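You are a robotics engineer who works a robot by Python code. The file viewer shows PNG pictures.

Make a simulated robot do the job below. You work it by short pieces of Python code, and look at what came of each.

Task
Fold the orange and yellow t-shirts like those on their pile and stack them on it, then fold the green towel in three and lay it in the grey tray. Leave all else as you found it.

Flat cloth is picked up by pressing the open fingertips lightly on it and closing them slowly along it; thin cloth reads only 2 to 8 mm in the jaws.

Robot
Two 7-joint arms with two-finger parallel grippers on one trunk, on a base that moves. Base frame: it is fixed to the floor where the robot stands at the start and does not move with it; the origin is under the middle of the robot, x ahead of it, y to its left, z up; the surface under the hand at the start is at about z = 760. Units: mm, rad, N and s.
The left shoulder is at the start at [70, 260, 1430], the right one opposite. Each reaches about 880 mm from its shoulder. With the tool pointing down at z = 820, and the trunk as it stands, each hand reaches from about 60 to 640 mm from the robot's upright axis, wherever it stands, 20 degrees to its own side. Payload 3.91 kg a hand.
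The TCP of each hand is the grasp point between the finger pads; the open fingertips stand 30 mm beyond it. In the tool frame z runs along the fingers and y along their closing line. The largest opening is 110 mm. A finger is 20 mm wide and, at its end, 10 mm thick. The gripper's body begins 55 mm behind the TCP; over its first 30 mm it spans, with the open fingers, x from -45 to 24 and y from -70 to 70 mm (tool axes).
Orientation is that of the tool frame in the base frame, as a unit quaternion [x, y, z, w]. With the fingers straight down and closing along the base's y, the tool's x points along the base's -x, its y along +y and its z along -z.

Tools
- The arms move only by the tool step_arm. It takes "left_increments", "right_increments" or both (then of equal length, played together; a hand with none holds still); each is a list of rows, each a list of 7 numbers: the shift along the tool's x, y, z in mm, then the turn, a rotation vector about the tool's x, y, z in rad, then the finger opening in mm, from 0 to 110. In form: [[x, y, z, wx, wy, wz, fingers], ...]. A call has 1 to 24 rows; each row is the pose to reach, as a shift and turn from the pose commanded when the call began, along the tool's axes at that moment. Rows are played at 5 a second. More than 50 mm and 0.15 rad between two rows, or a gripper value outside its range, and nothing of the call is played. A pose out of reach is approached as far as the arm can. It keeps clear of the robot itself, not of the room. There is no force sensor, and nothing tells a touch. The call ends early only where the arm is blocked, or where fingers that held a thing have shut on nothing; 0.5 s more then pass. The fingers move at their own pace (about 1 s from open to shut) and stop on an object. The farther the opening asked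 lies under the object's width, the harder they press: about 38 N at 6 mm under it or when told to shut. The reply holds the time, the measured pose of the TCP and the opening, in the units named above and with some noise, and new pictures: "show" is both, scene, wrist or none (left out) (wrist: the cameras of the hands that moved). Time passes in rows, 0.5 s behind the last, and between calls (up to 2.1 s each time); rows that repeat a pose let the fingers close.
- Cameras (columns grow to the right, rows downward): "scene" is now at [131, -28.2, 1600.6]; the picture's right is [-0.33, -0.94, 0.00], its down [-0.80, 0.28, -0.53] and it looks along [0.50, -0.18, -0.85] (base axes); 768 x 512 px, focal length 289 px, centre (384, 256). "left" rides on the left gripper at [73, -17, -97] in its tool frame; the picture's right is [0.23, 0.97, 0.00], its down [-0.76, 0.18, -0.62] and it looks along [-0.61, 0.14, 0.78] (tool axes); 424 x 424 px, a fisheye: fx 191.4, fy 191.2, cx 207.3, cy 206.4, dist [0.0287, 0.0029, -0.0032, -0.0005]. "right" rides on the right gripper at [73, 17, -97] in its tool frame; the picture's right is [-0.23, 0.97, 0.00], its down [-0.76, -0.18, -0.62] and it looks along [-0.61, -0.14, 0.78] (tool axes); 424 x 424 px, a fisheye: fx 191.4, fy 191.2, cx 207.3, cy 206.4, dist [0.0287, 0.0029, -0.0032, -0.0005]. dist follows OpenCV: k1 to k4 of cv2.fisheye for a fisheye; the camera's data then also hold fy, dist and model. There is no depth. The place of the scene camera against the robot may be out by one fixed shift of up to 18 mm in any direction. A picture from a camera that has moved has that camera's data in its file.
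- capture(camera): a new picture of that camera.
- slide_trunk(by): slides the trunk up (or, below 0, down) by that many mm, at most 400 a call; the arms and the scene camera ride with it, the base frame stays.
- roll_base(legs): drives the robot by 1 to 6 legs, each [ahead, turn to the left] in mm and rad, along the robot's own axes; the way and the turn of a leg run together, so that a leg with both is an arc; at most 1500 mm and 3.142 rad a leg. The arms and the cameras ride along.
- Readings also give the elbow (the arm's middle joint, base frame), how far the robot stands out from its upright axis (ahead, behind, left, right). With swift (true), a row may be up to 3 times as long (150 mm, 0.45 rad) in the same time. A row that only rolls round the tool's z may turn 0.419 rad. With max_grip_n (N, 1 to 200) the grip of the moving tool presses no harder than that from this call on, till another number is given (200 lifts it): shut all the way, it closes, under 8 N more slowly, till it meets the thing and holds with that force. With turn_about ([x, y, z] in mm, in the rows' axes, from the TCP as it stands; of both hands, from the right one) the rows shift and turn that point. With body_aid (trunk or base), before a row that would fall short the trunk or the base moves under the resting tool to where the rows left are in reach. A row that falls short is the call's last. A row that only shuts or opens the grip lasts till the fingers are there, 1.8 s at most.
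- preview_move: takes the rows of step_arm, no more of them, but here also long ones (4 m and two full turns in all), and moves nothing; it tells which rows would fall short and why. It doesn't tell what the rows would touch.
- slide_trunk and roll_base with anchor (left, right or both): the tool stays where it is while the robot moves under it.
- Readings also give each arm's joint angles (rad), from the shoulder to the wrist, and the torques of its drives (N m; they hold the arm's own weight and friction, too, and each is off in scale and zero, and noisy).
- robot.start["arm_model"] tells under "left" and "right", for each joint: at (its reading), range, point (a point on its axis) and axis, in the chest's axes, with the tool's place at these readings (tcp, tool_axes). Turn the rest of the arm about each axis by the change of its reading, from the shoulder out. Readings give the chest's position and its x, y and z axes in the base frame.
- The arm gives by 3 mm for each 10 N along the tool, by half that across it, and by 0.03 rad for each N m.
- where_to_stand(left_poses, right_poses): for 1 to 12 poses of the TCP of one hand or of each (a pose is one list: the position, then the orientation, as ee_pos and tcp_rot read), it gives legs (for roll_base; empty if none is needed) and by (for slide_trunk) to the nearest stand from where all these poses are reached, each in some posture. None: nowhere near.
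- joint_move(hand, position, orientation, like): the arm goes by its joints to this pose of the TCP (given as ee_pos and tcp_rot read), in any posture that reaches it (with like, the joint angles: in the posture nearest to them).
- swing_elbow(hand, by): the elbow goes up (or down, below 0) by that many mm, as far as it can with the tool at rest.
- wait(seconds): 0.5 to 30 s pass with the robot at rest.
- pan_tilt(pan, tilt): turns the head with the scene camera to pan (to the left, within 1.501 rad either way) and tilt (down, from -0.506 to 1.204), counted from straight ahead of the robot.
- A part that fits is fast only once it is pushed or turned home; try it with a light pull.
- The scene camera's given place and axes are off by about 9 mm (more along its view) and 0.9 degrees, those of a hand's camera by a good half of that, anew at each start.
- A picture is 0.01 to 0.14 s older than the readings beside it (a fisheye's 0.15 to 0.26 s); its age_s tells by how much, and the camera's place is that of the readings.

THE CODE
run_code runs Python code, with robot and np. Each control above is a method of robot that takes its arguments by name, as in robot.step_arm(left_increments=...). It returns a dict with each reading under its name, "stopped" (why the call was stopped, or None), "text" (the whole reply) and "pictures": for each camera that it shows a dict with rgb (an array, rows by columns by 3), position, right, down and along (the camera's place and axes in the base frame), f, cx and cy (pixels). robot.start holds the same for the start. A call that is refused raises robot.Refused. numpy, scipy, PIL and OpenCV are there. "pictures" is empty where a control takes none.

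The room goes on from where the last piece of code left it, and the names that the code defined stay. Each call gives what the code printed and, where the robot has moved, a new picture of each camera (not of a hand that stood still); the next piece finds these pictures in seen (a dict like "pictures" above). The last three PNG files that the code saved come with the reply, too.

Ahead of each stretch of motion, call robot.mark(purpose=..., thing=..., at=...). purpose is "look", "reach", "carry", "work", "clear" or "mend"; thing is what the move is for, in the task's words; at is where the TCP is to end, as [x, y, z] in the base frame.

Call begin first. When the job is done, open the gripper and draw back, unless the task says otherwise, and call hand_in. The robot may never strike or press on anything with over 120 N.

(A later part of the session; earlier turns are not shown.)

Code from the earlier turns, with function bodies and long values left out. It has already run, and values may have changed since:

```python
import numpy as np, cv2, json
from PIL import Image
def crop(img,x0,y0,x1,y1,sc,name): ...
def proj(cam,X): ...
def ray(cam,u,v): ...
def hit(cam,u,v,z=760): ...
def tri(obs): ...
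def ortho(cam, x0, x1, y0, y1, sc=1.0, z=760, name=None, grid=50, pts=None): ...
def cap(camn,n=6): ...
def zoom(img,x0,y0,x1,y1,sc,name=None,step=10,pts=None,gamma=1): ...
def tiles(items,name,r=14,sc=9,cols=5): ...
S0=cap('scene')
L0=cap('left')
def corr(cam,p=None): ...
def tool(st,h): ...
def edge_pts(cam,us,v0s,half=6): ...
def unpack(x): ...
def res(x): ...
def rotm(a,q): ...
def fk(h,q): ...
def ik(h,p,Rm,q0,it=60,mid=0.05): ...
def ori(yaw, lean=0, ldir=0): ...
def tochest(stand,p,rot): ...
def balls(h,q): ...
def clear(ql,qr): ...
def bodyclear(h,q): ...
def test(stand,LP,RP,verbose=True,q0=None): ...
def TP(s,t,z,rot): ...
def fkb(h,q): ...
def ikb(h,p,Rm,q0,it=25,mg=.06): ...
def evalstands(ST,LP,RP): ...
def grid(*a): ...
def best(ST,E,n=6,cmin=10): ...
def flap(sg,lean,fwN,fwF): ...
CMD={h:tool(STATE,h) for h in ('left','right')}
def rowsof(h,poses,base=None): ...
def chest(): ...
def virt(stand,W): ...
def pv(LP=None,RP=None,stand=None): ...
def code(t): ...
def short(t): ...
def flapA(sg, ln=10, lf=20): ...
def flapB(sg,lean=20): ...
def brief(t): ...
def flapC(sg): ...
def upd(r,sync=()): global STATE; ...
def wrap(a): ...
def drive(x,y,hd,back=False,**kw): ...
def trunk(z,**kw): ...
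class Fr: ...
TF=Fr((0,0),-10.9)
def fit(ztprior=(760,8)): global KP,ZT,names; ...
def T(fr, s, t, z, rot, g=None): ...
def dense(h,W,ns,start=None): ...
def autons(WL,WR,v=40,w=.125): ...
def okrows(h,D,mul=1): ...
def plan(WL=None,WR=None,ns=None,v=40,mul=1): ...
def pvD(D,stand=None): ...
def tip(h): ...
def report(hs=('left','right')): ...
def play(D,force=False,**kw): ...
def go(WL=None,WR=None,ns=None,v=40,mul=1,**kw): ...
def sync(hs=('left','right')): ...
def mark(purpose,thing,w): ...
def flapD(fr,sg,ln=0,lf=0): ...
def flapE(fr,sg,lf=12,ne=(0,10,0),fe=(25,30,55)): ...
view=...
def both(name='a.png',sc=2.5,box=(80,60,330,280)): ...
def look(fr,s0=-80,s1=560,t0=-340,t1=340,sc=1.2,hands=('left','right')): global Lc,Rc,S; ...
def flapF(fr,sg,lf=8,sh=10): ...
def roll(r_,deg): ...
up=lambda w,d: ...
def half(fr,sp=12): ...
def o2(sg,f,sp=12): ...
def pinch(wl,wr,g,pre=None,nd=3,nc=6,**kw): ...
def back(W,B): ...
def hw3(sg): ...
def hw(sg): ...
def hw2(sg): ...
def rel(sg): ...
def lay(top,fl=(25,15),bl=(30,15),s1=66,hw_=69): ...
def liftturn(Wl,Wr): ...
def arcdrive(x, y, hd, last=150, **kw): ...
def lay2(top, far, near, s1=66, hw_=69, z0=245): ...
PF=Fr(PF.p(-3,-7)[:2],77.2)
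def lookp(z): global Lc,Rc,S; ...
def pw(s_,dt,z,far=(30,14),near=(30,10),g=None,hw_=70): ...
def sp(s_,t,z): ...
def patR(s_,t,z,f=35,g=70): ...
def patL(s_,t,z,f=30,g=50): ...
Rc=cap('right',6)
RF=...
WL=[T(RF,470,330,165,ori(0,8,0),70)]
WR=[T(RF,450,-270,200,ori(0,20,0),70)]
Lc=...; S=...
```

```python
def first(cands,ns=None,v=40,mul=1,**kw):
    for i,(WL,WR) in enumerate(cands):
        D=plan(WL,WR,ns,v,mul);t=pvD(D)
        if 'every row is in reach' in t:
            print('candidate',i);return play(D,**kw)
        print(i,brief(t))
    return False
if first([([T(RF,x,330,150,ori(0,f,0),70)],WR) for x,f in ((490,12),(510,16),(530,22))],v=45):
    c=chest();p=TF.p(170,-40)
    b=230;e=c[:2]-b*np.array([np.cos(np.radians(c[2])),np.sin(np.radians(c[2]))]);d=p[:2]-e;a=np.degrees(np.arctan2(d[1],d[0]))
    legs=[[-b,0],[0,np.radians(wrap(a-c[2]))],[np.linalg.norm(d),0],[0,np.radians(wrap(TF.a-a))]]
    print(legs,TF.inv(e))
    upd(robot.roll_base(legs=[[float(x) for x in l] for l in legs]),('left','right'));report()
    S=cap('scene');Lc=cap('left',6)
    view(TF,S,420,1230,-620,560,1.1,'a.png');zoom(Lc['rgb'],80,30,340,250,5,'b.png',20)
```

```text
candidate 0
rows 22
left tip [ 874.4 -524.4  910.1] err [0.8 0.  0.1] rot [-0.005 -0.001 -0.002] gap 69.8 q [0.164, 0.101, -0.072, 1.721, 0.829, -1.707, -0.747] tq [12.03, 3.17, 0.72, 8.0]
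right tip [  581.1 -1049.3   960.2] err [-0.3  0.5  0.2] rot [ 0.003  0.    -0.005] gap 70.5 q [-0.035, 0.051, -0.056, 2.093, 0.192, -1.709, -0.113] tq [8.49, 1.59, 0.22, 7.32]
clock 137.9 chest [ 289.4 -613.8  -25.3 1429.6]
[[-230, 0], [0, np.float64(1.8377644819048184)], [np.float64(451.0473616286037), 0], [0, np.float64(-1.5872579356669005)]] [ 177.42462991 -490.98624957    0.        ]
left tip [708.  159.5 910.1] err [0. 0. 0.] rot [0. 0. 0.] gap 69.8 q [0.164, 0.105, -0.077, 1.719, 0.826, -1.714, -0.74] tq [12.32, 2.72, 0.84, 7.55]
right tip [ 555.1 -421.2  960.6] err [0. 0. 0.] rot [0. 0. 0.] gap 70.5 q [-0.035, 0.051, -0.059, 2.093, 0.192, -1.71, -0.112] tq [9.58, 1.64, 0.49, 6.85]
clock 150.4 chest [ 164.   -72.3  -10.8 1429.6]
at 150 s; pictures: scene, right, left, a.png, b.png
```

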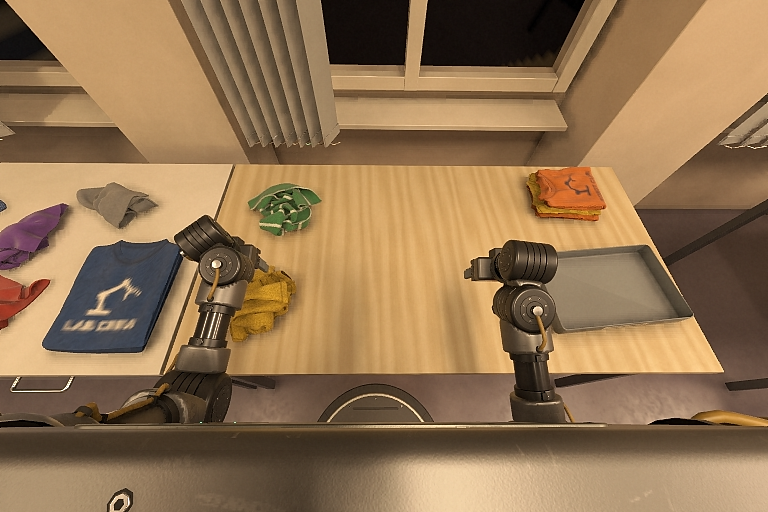

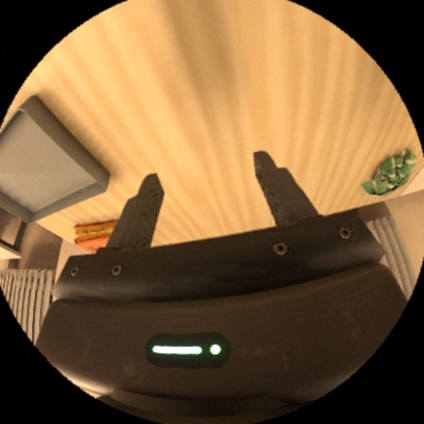

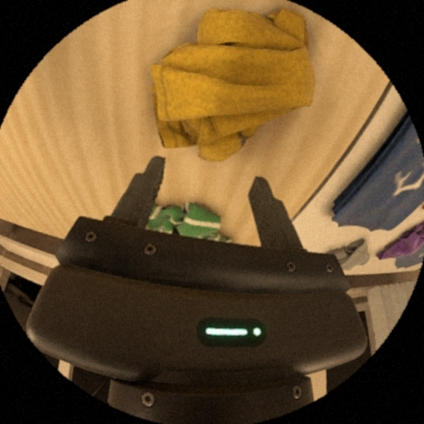

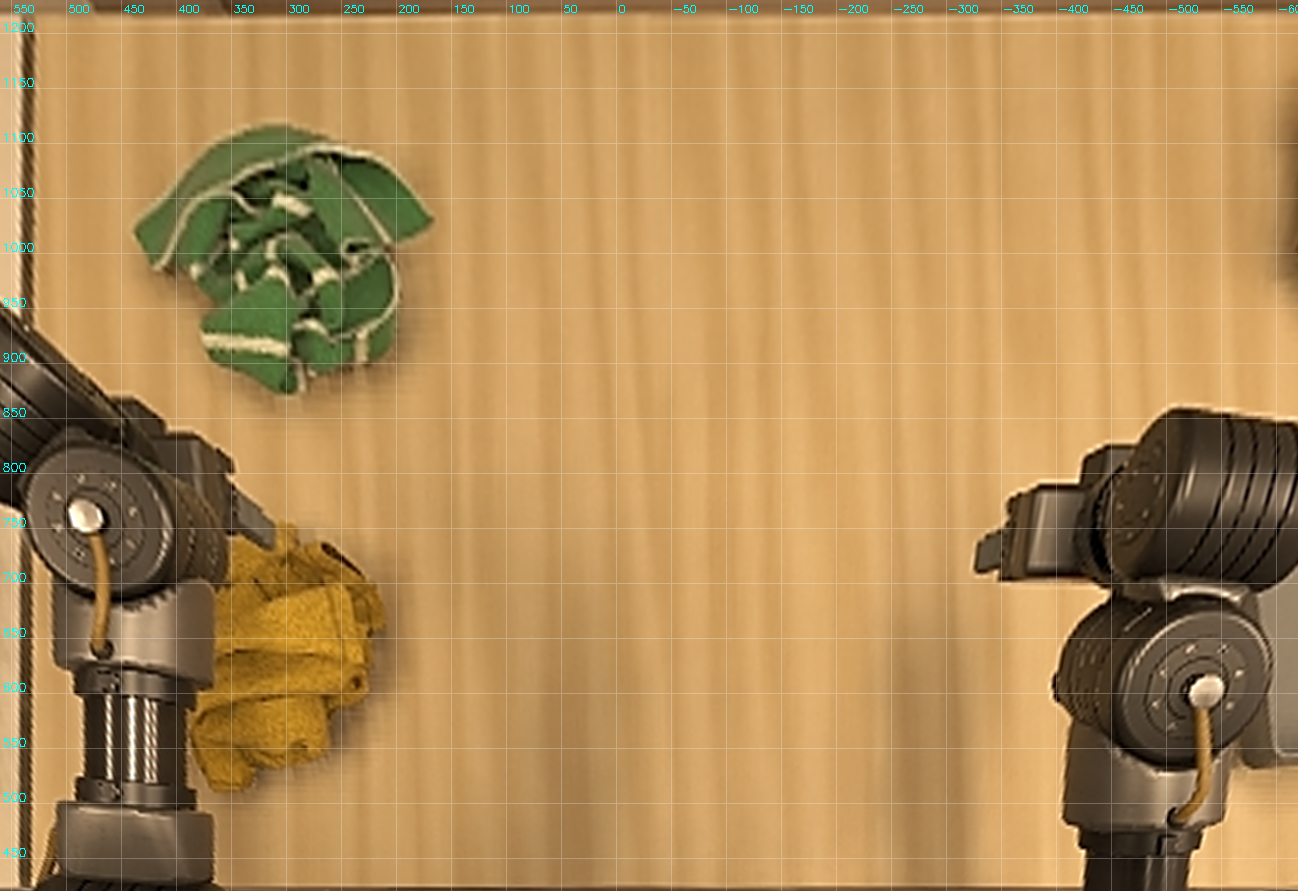

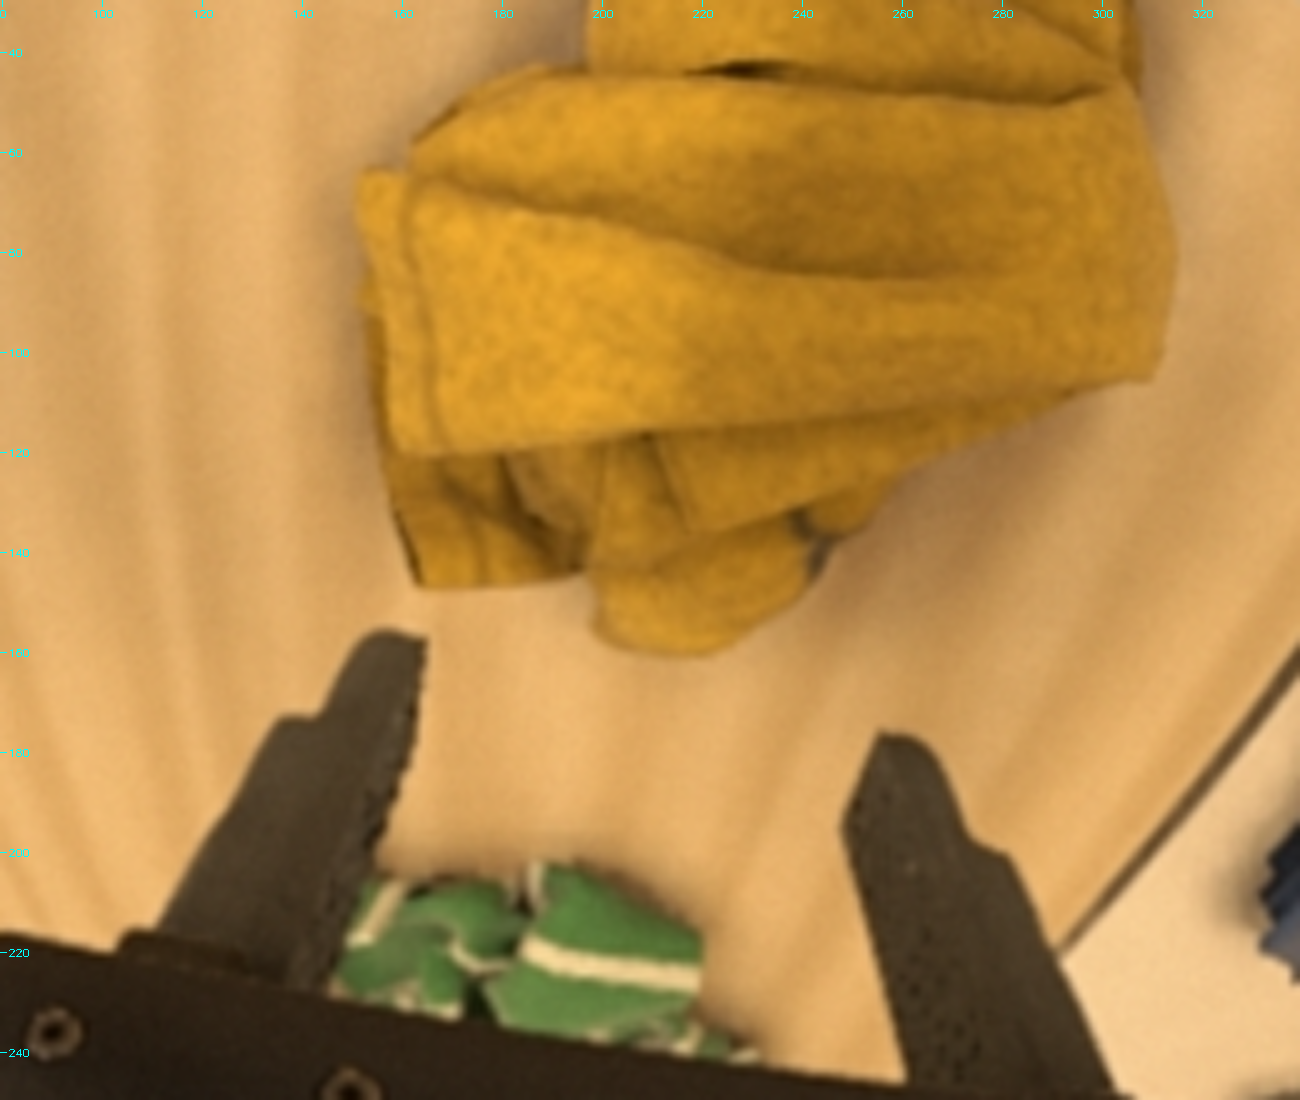

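```python
def enh(img,x0,y0,x1,y1,sc,step=10,k=1.2):
    g=img.astype(np.float32);b=cv2.GaussianBlur(g,(0,0),3)
    return zoom(np.clip(g+k*(g-b),0,255).astype(np.uint8),x0,y0,x1,y1,sc,None,step)
def save(im,name):
    if isinstance(im,list):
        H=max(i.shape[0] for i in im);im=np.hstack([np.pad(i,((0,H-i.shape[0]),(0,4),(0,0))) for i in im])
    Image.fromarray(im).save(name)
Lc=cap('left',12);S=cap('scene',10)
save(enh(Lc['rgb'],140,0,325,170,6.5,20),'a.png')
save([enh(S0['rgb'],220,240,300,322,9,k=.6),enh(S['rgb'],225,260,305,345,9,k=.6)],'b.png')
```

```text
at 150 s; pictures: a.png, b.png
```

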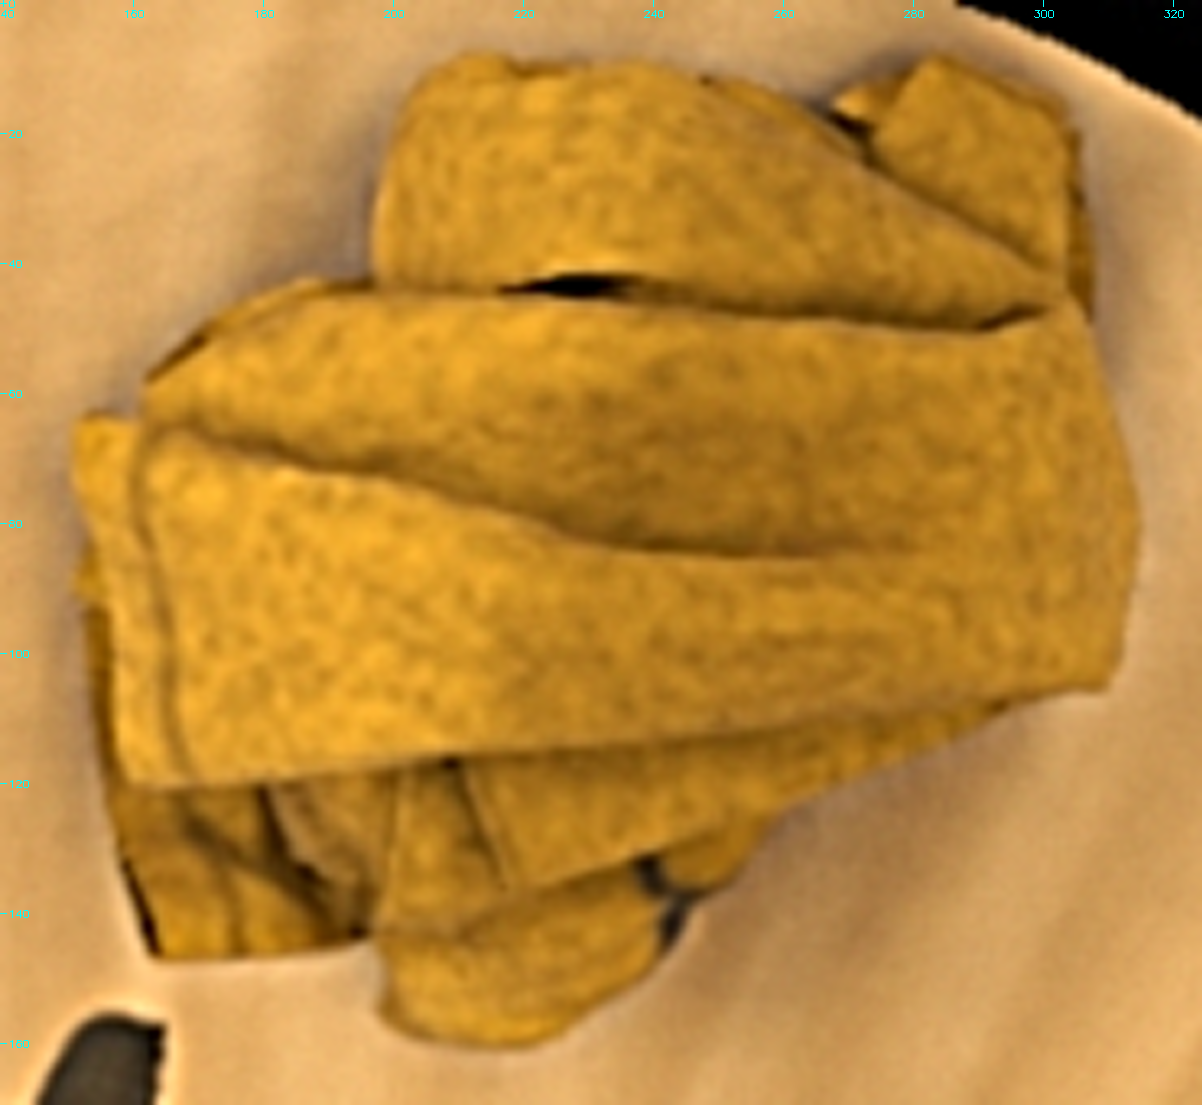

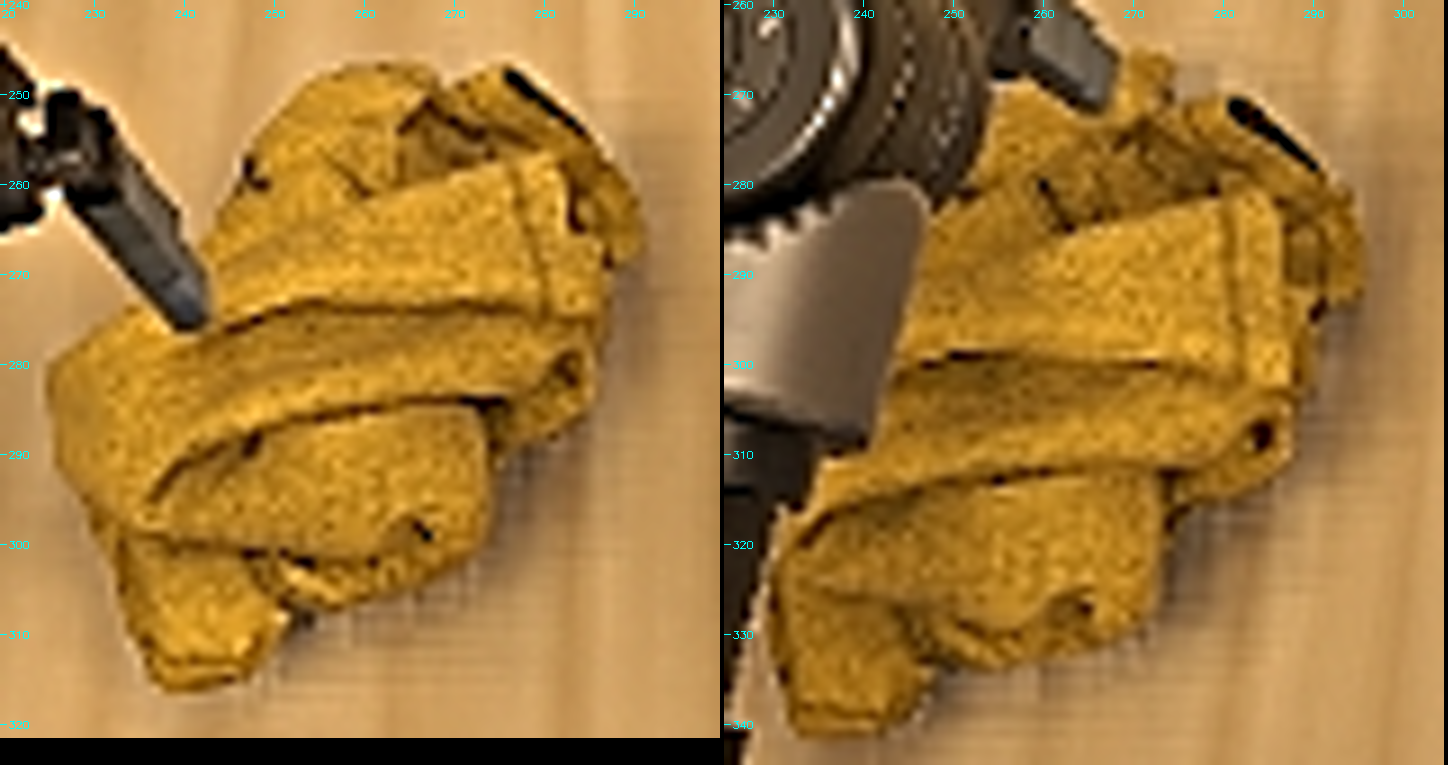

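```python
def t3(*o):
    X,e=tri([(corr(c),u,v) for c,u,v in o]);return TF.inv(X).round(1),np.round(e,1).tolist()
print('corner',t3((Lc,159,119.5),(S,284.8,280.8),(S0,281,256.5)))
print('stitch far',t3((Lc,169,119),(S,280,281.5),(S0,276.3,257.5)))
print('hem near',t3((Lc,151.5,64),(S,287.3,302),(S0,285.5,275),(L0,122,140)))
print('hem near2',t3((Lc,151.5,64),(S,287.3,302),(S0,285.5,275)))
print('low corner',t3((Lc,163,147),(S,281,270.5),(S0,275.8,247.3)))
print('left end',t3((Lc,310,105),(S0,225.5,280),(L0,216,181)))
Rc=cap('right',4)
save(enh(L0['rgb'],100,95,235,220,7,20),'a.png')
```

```text
corner (array([674.7, 228.1, 814.8]), [1.0, 2.1, 2.0])
stitch far (array([670. , 240.7, 819.4]), [1.2, 1.9, 1.4])
hem near (array([613.1, 217. , 793.9]), [8.2, 4.0, 3.0, 10.4])
hem near2 (array([610.2, 213.1, 807.9]), [0.6, 2.0, 2.0])
low corner (array([700.6, 239.3, 832.5]), [0.6, 1.3, 1.0])
left end (array([607.9, 388.8, 817.8]), [0.4, 2.7, 2.5])
at 150 s; pictures: a.png
```

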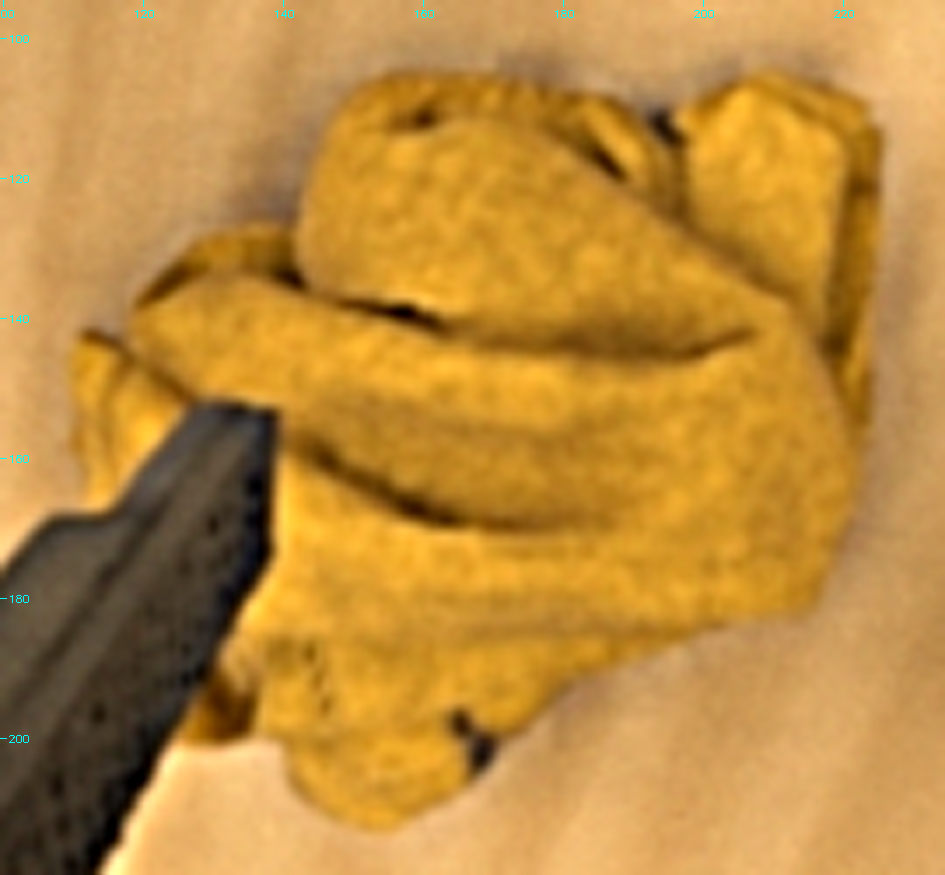

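```python
print('w1',t3((Lc,157.5,131),(S,290.5,278),(S0,284.5,254.5)))
print('w2',t3((Lc,151,89),(S,294.5,292.5),(S0,289.5,268)))
print('hollow',t3((Lc,190,137),(S,270,274),(S0,267.5,251.5)))
print('layer2',t3((Lc,217,136),(S,259.7,279.5),(S0,257.5,258.5)))
save([view(TF,c,560,760,180,400,3.2,z=812,grid=20) for c in (Lc,S)],'a.png')
```

```text
w1 (array([698.5, 222.5, 791.7]), [4.1, 2.4, 1.8])
w2 (array([650. , 206.9, 780.2]), [1.2, 2.4, 1.4])
hollow (array([687.7, 268.1, 829.4]), [5.2, 4.6, 4.1])
layer2 (array([675.4, 299.2, 822.4]), [1.5, 2.6, 3.1])
at 150 s; pictures: a.png
```

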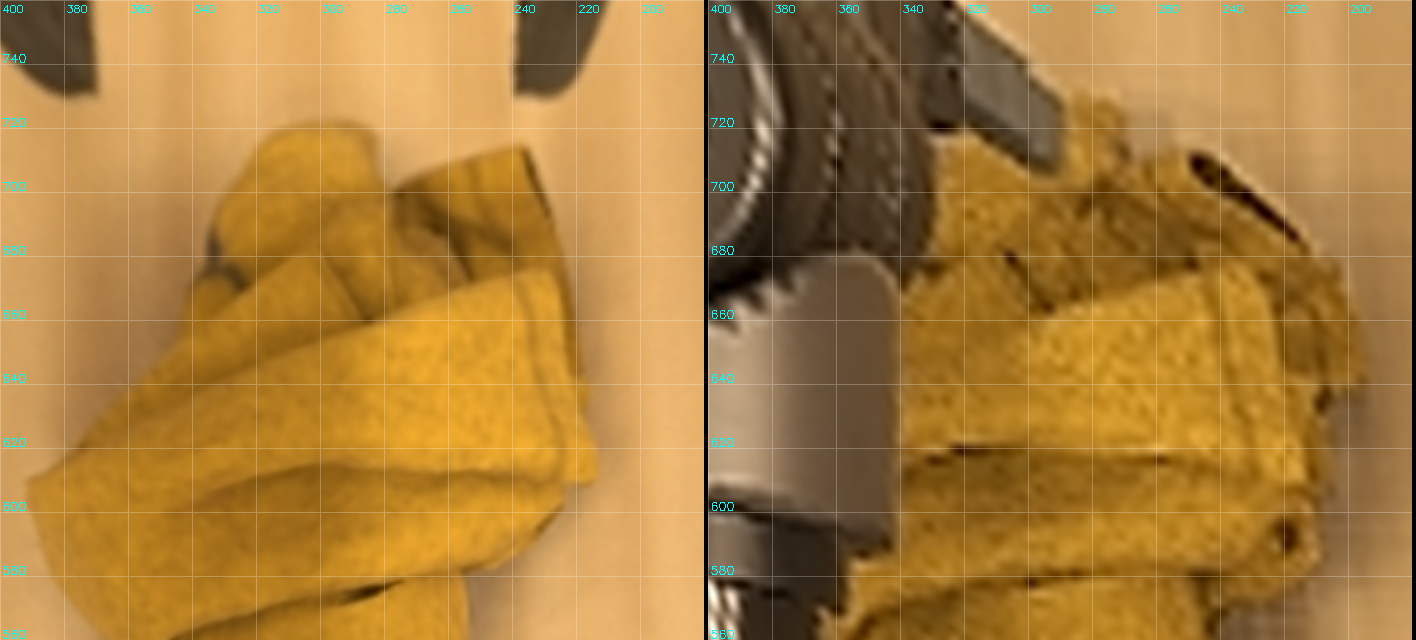

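```python
rg=ori(-25,62,65)
def along(w,d,a): return (w[0]+d*(TF.R.apply([np.cos(np.radians(a)),np.sin(np.radians(a)),0])),*w[1:])
wg=T(TF,660,255,52,rg,44)
pre=along(wg,-62,65)
mark('reach','yellow t-shirt',wg)
go([T(TF,630,190,120,ori(-15,40,55),50),pre],None,v=35)
Lc=cap('left',6);save(enh(Lc['rgb'],80,40,340,260,4.5,20),'a.png')
```

```text
rows 10
left tip [659.5  74.6 812.1] err [-0.4 -0.9  0. ] rot [ 0.004 -0.001  0.003] gap 43.8 q [0.579, 0.112, -1.792, 0.976, 0.454, -1.817, 0.572] tq [14.52, -1.53, 3.56, 3.76]
clock 152.9 chest [ 163.8  -73.1  -10.8 1429.7]
at 153 s; pictures: scene, left, a.png
```

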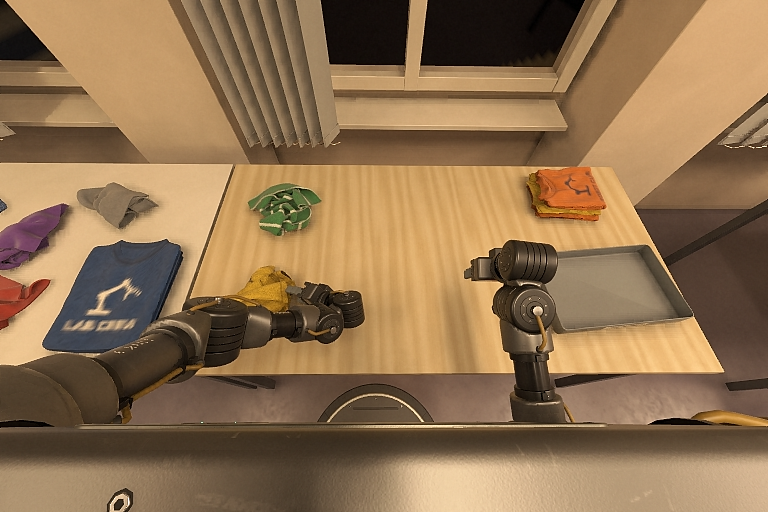

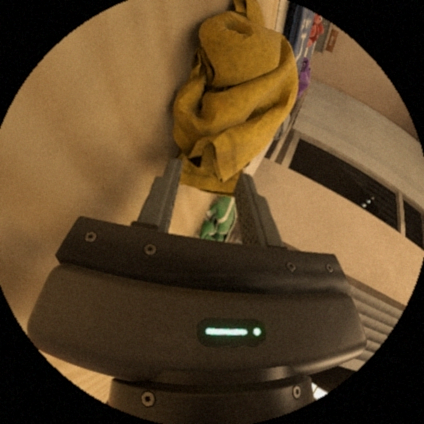

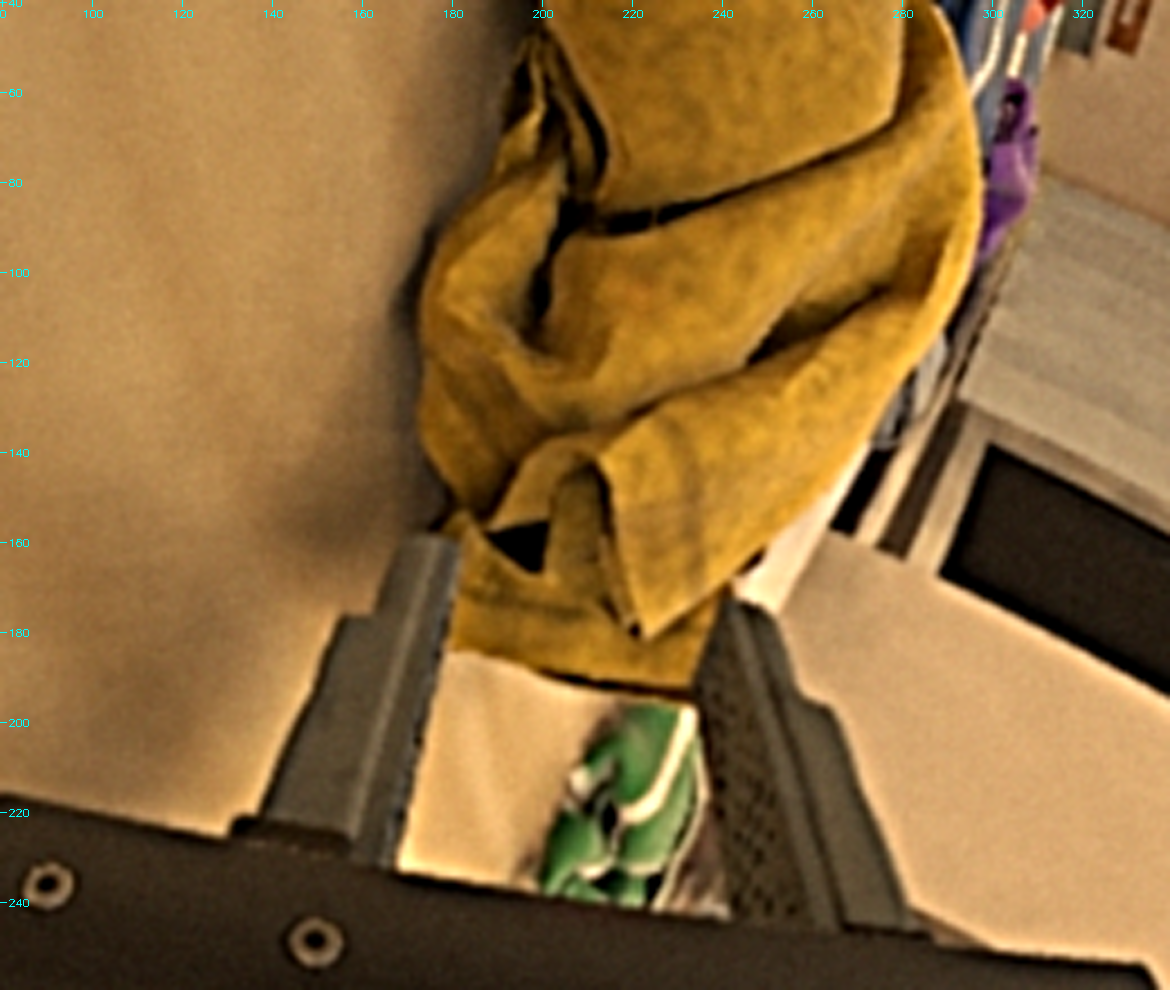

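```python
print(t3((Lc,222,181),(S0,281,256.5),(S,284.8,280.8)),t3((Lc,212,142),(S0,285.5,275),(S,287.3,302)))
wg=T(TF,661,254,55,rg,44)
go([wg,(*wg[:2],0),(*wg[:2],0)],None,ns=[5,4,1])
Lc=cap('left',3);save(enh(Lc['rgb'],80,40,340,260,4,20),'a.png')
```

```text
(array([678. , 229.9, 809.6]), [0.4, 2.2, 2.0]) (array([612. , 213.9, 804.8]), [1.3, 2.0, 1.7])
rows 10
left tip [697.4 124.9 814.9] err [ 0.4  0.4 -0.1] rot [0.001 0.003 0.005] gap 4.0 q [0.6, 0.218, -1.737, 1.007, 0.443, -1.733, 0.534] tq [14.4, -0.44, 3.55, 2.96]
clock 160.9 chest [ 164.   -72.4  -10.8 1429.6]
at 161 s; pictures: scene, left, a.png
```

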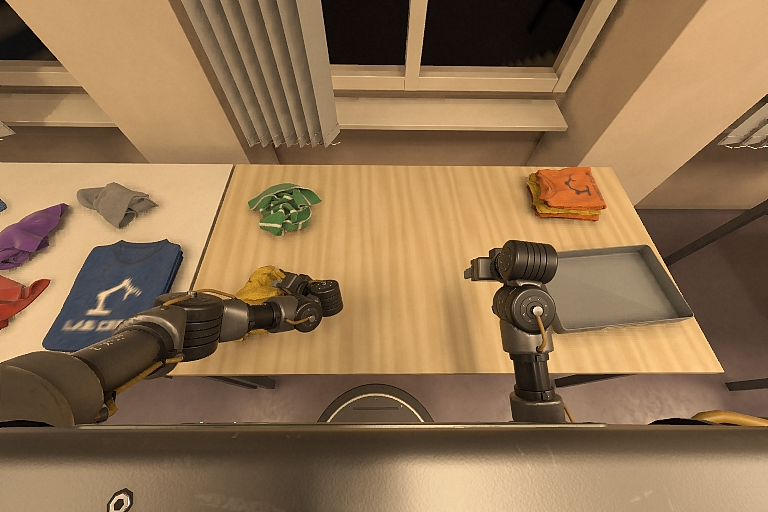

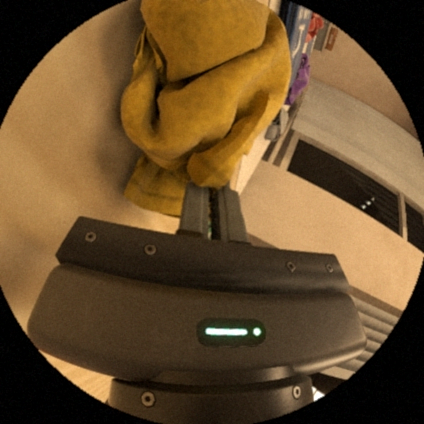

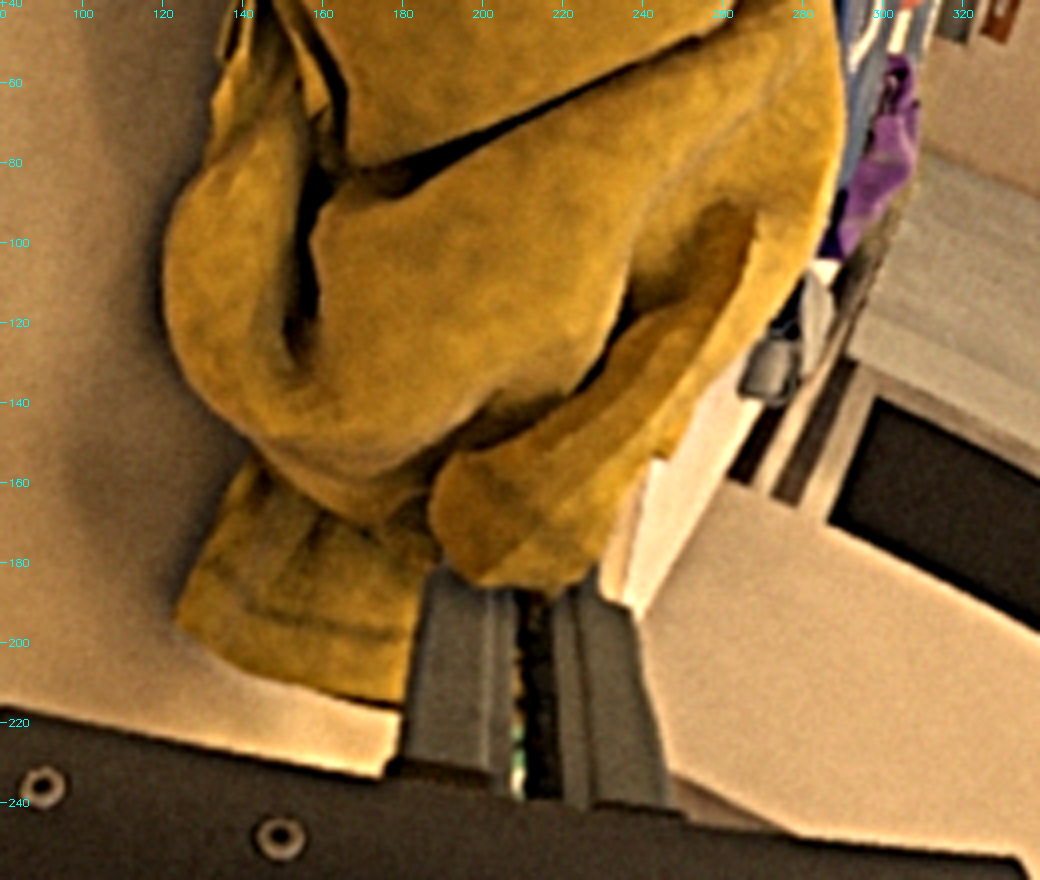

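```python
mark('work','yellow t-shirt',T(TF,730,70,640,ori(-10,80,-10)))
c=[([T(TF,690,240,260,ori(-20,58,35)),T(TF,720,160,470,ori(-12,68,5)),T(TF,730,70,640,ori(-15,f,-15))],None) for f in (80,88)]
first(c,v=42)
S=cap('scene',3);Lc=cap('left',2);Rc=cap('right',2)
save([enh(S['rgb'],260,60,440,330,3.5,20,k=.6),enh(Lc['rgb'],60,0,360,300,3,20,k=.8)],'a.png')
```

```text
candidate 0
rows 16
left tip [ 730.1  -69.7 1400.4] err [ 0.  -0.5  0.5] rot [0.004 0.003 0.002] gap 4.0 q [1.669, 0.6, -1.901, 2.485, 0.878, -1.595, 0.929] tq [17.57, 0.57, 7.95, 1.67]
clock 164.8 chest [ 164.1  -72.4  -10.8 1430. ]
at 165 s; pictures: scene, left, a.png
```

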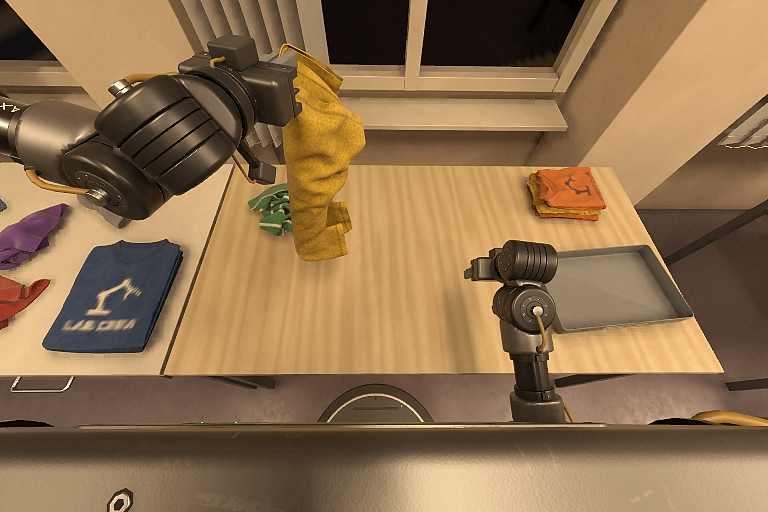

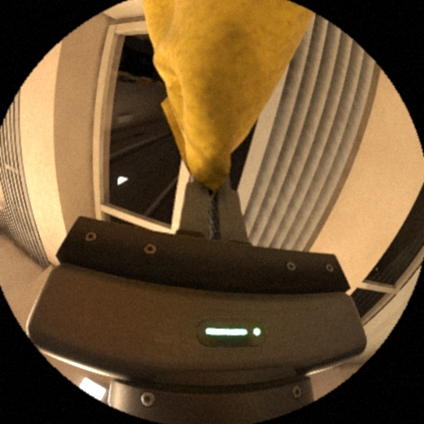

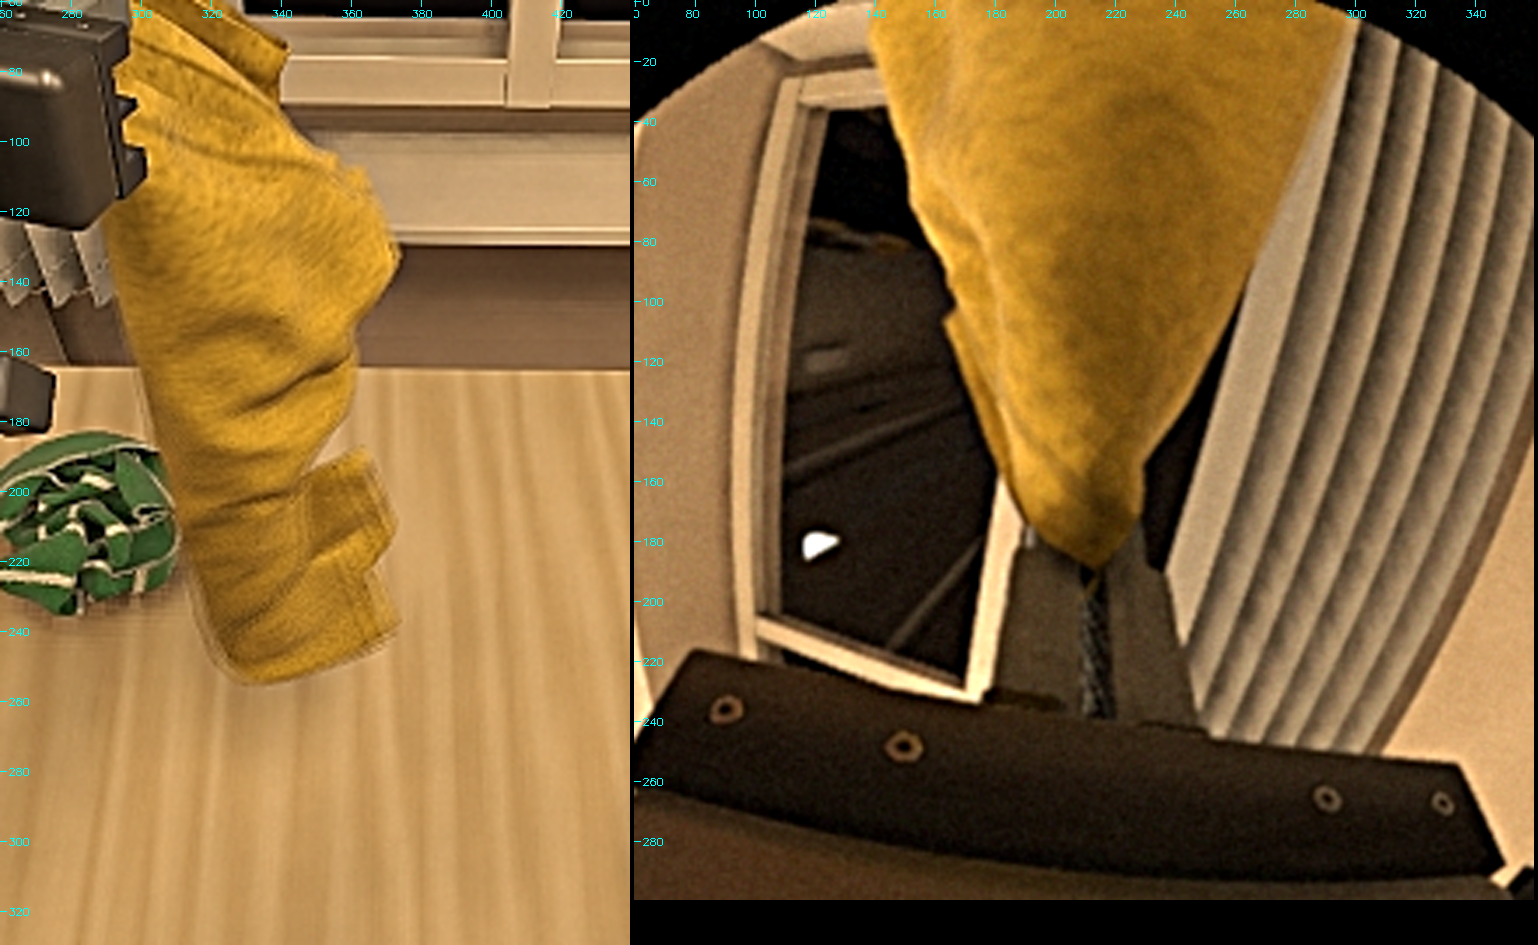

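```python
mark('reach','yellow t-shirt',TF.p(700,-20,1130))
c=[([*[]] or None,[T(TF,640,-270,300,ori(20,50,30),70),T(TF,640,-190,380,ori(a,f,a),70)]) for a,f in ((55,80),(45,80),(35,75))]
first(c,v=42)
S=cap('scene',4);Rc=cap('right',3)
save([enh(S['rgb'],260,30,440,290,3.8,20,k=.6),enh(Rc['rgb'],60,0,360,300,3.2,20,k=.8)],'a.png')
```

```text
0 right row 7, 8, 9, 10, 11 (row 7: joint 5, 6 at its end (1 is at the shoulder); short by 12.0 mm and 0.105 rad
1 right row 6, 7, 8, 9, 10 (row 6: the arm would meet the robot's body; short by 5.0 mm and 0.035 rad
2 right row 6, 7, 8, 9 (row 6: the arm would meet the robot's body; short by 9.0 mm and 0.052 rad
at 166 s; pictures: scene, a.png
```

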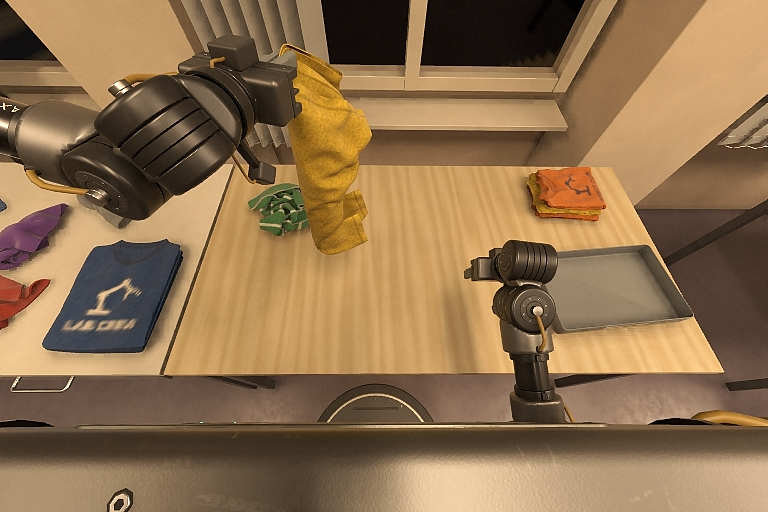

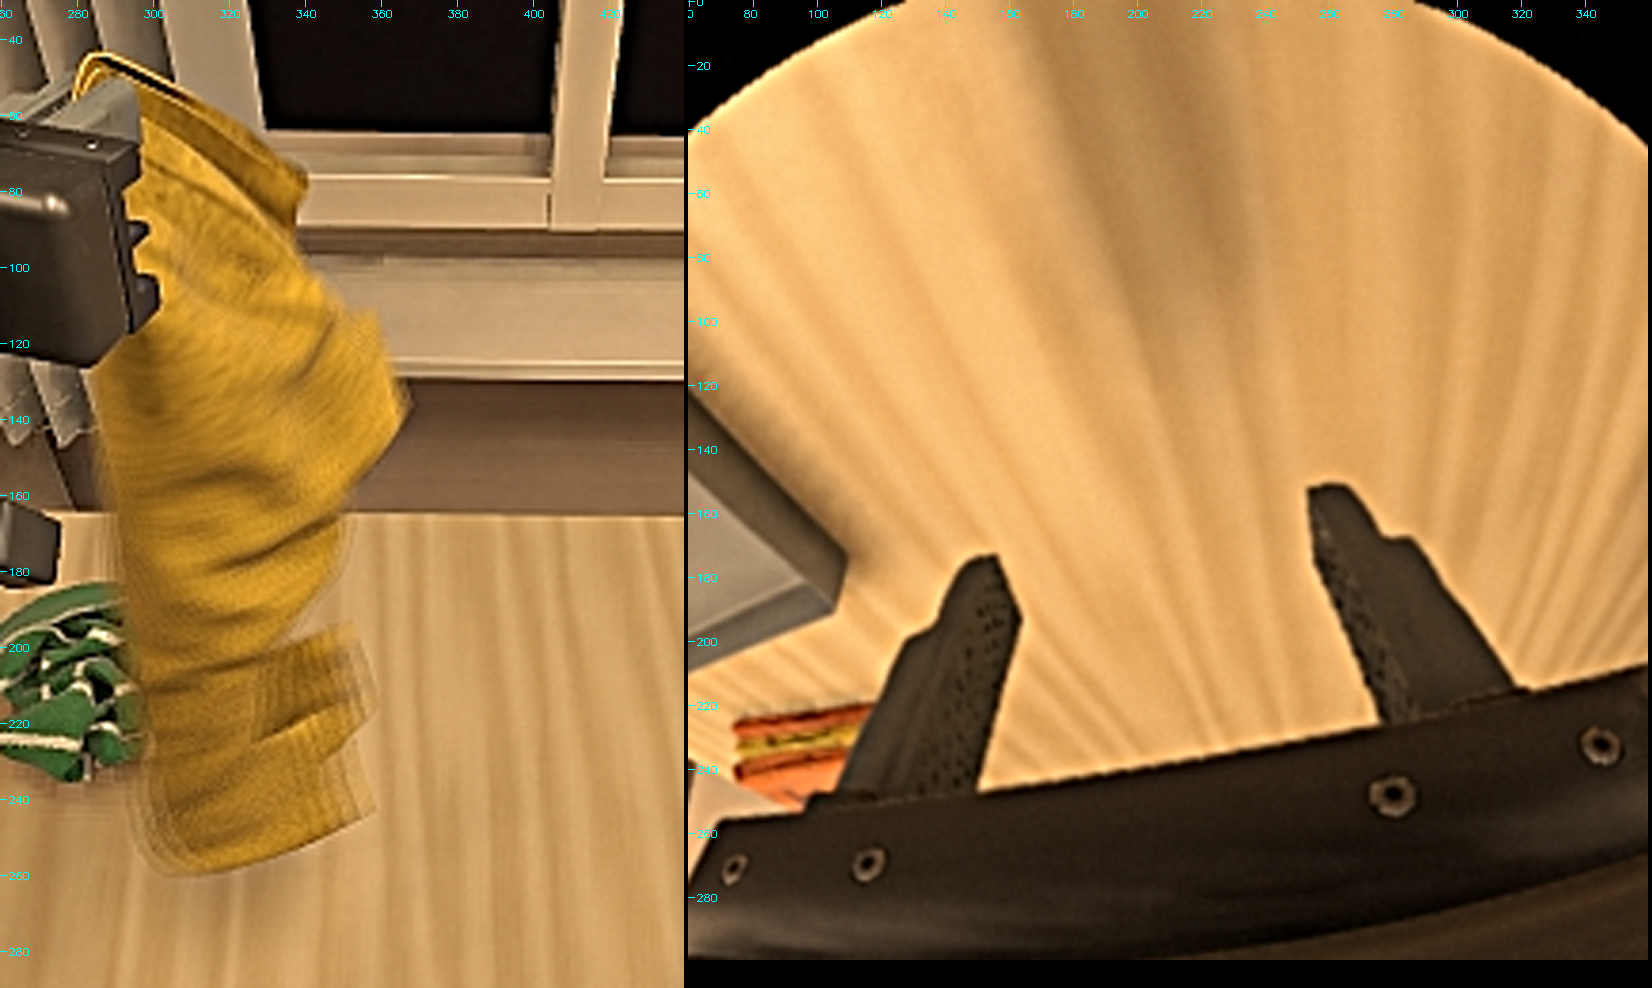

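```python
F_=[cap('scene',1) for i in range(3)]
save([enh(f['rgb'],270,30,390,270,4.2,20,k=.5) for f in F_],'a.png')
save(enh(F_[-1]['rgb'],270,35,390,175,8,10,k=.5),'b.png')
```

```text
at 168 s; pictures: a.png, b.png
```

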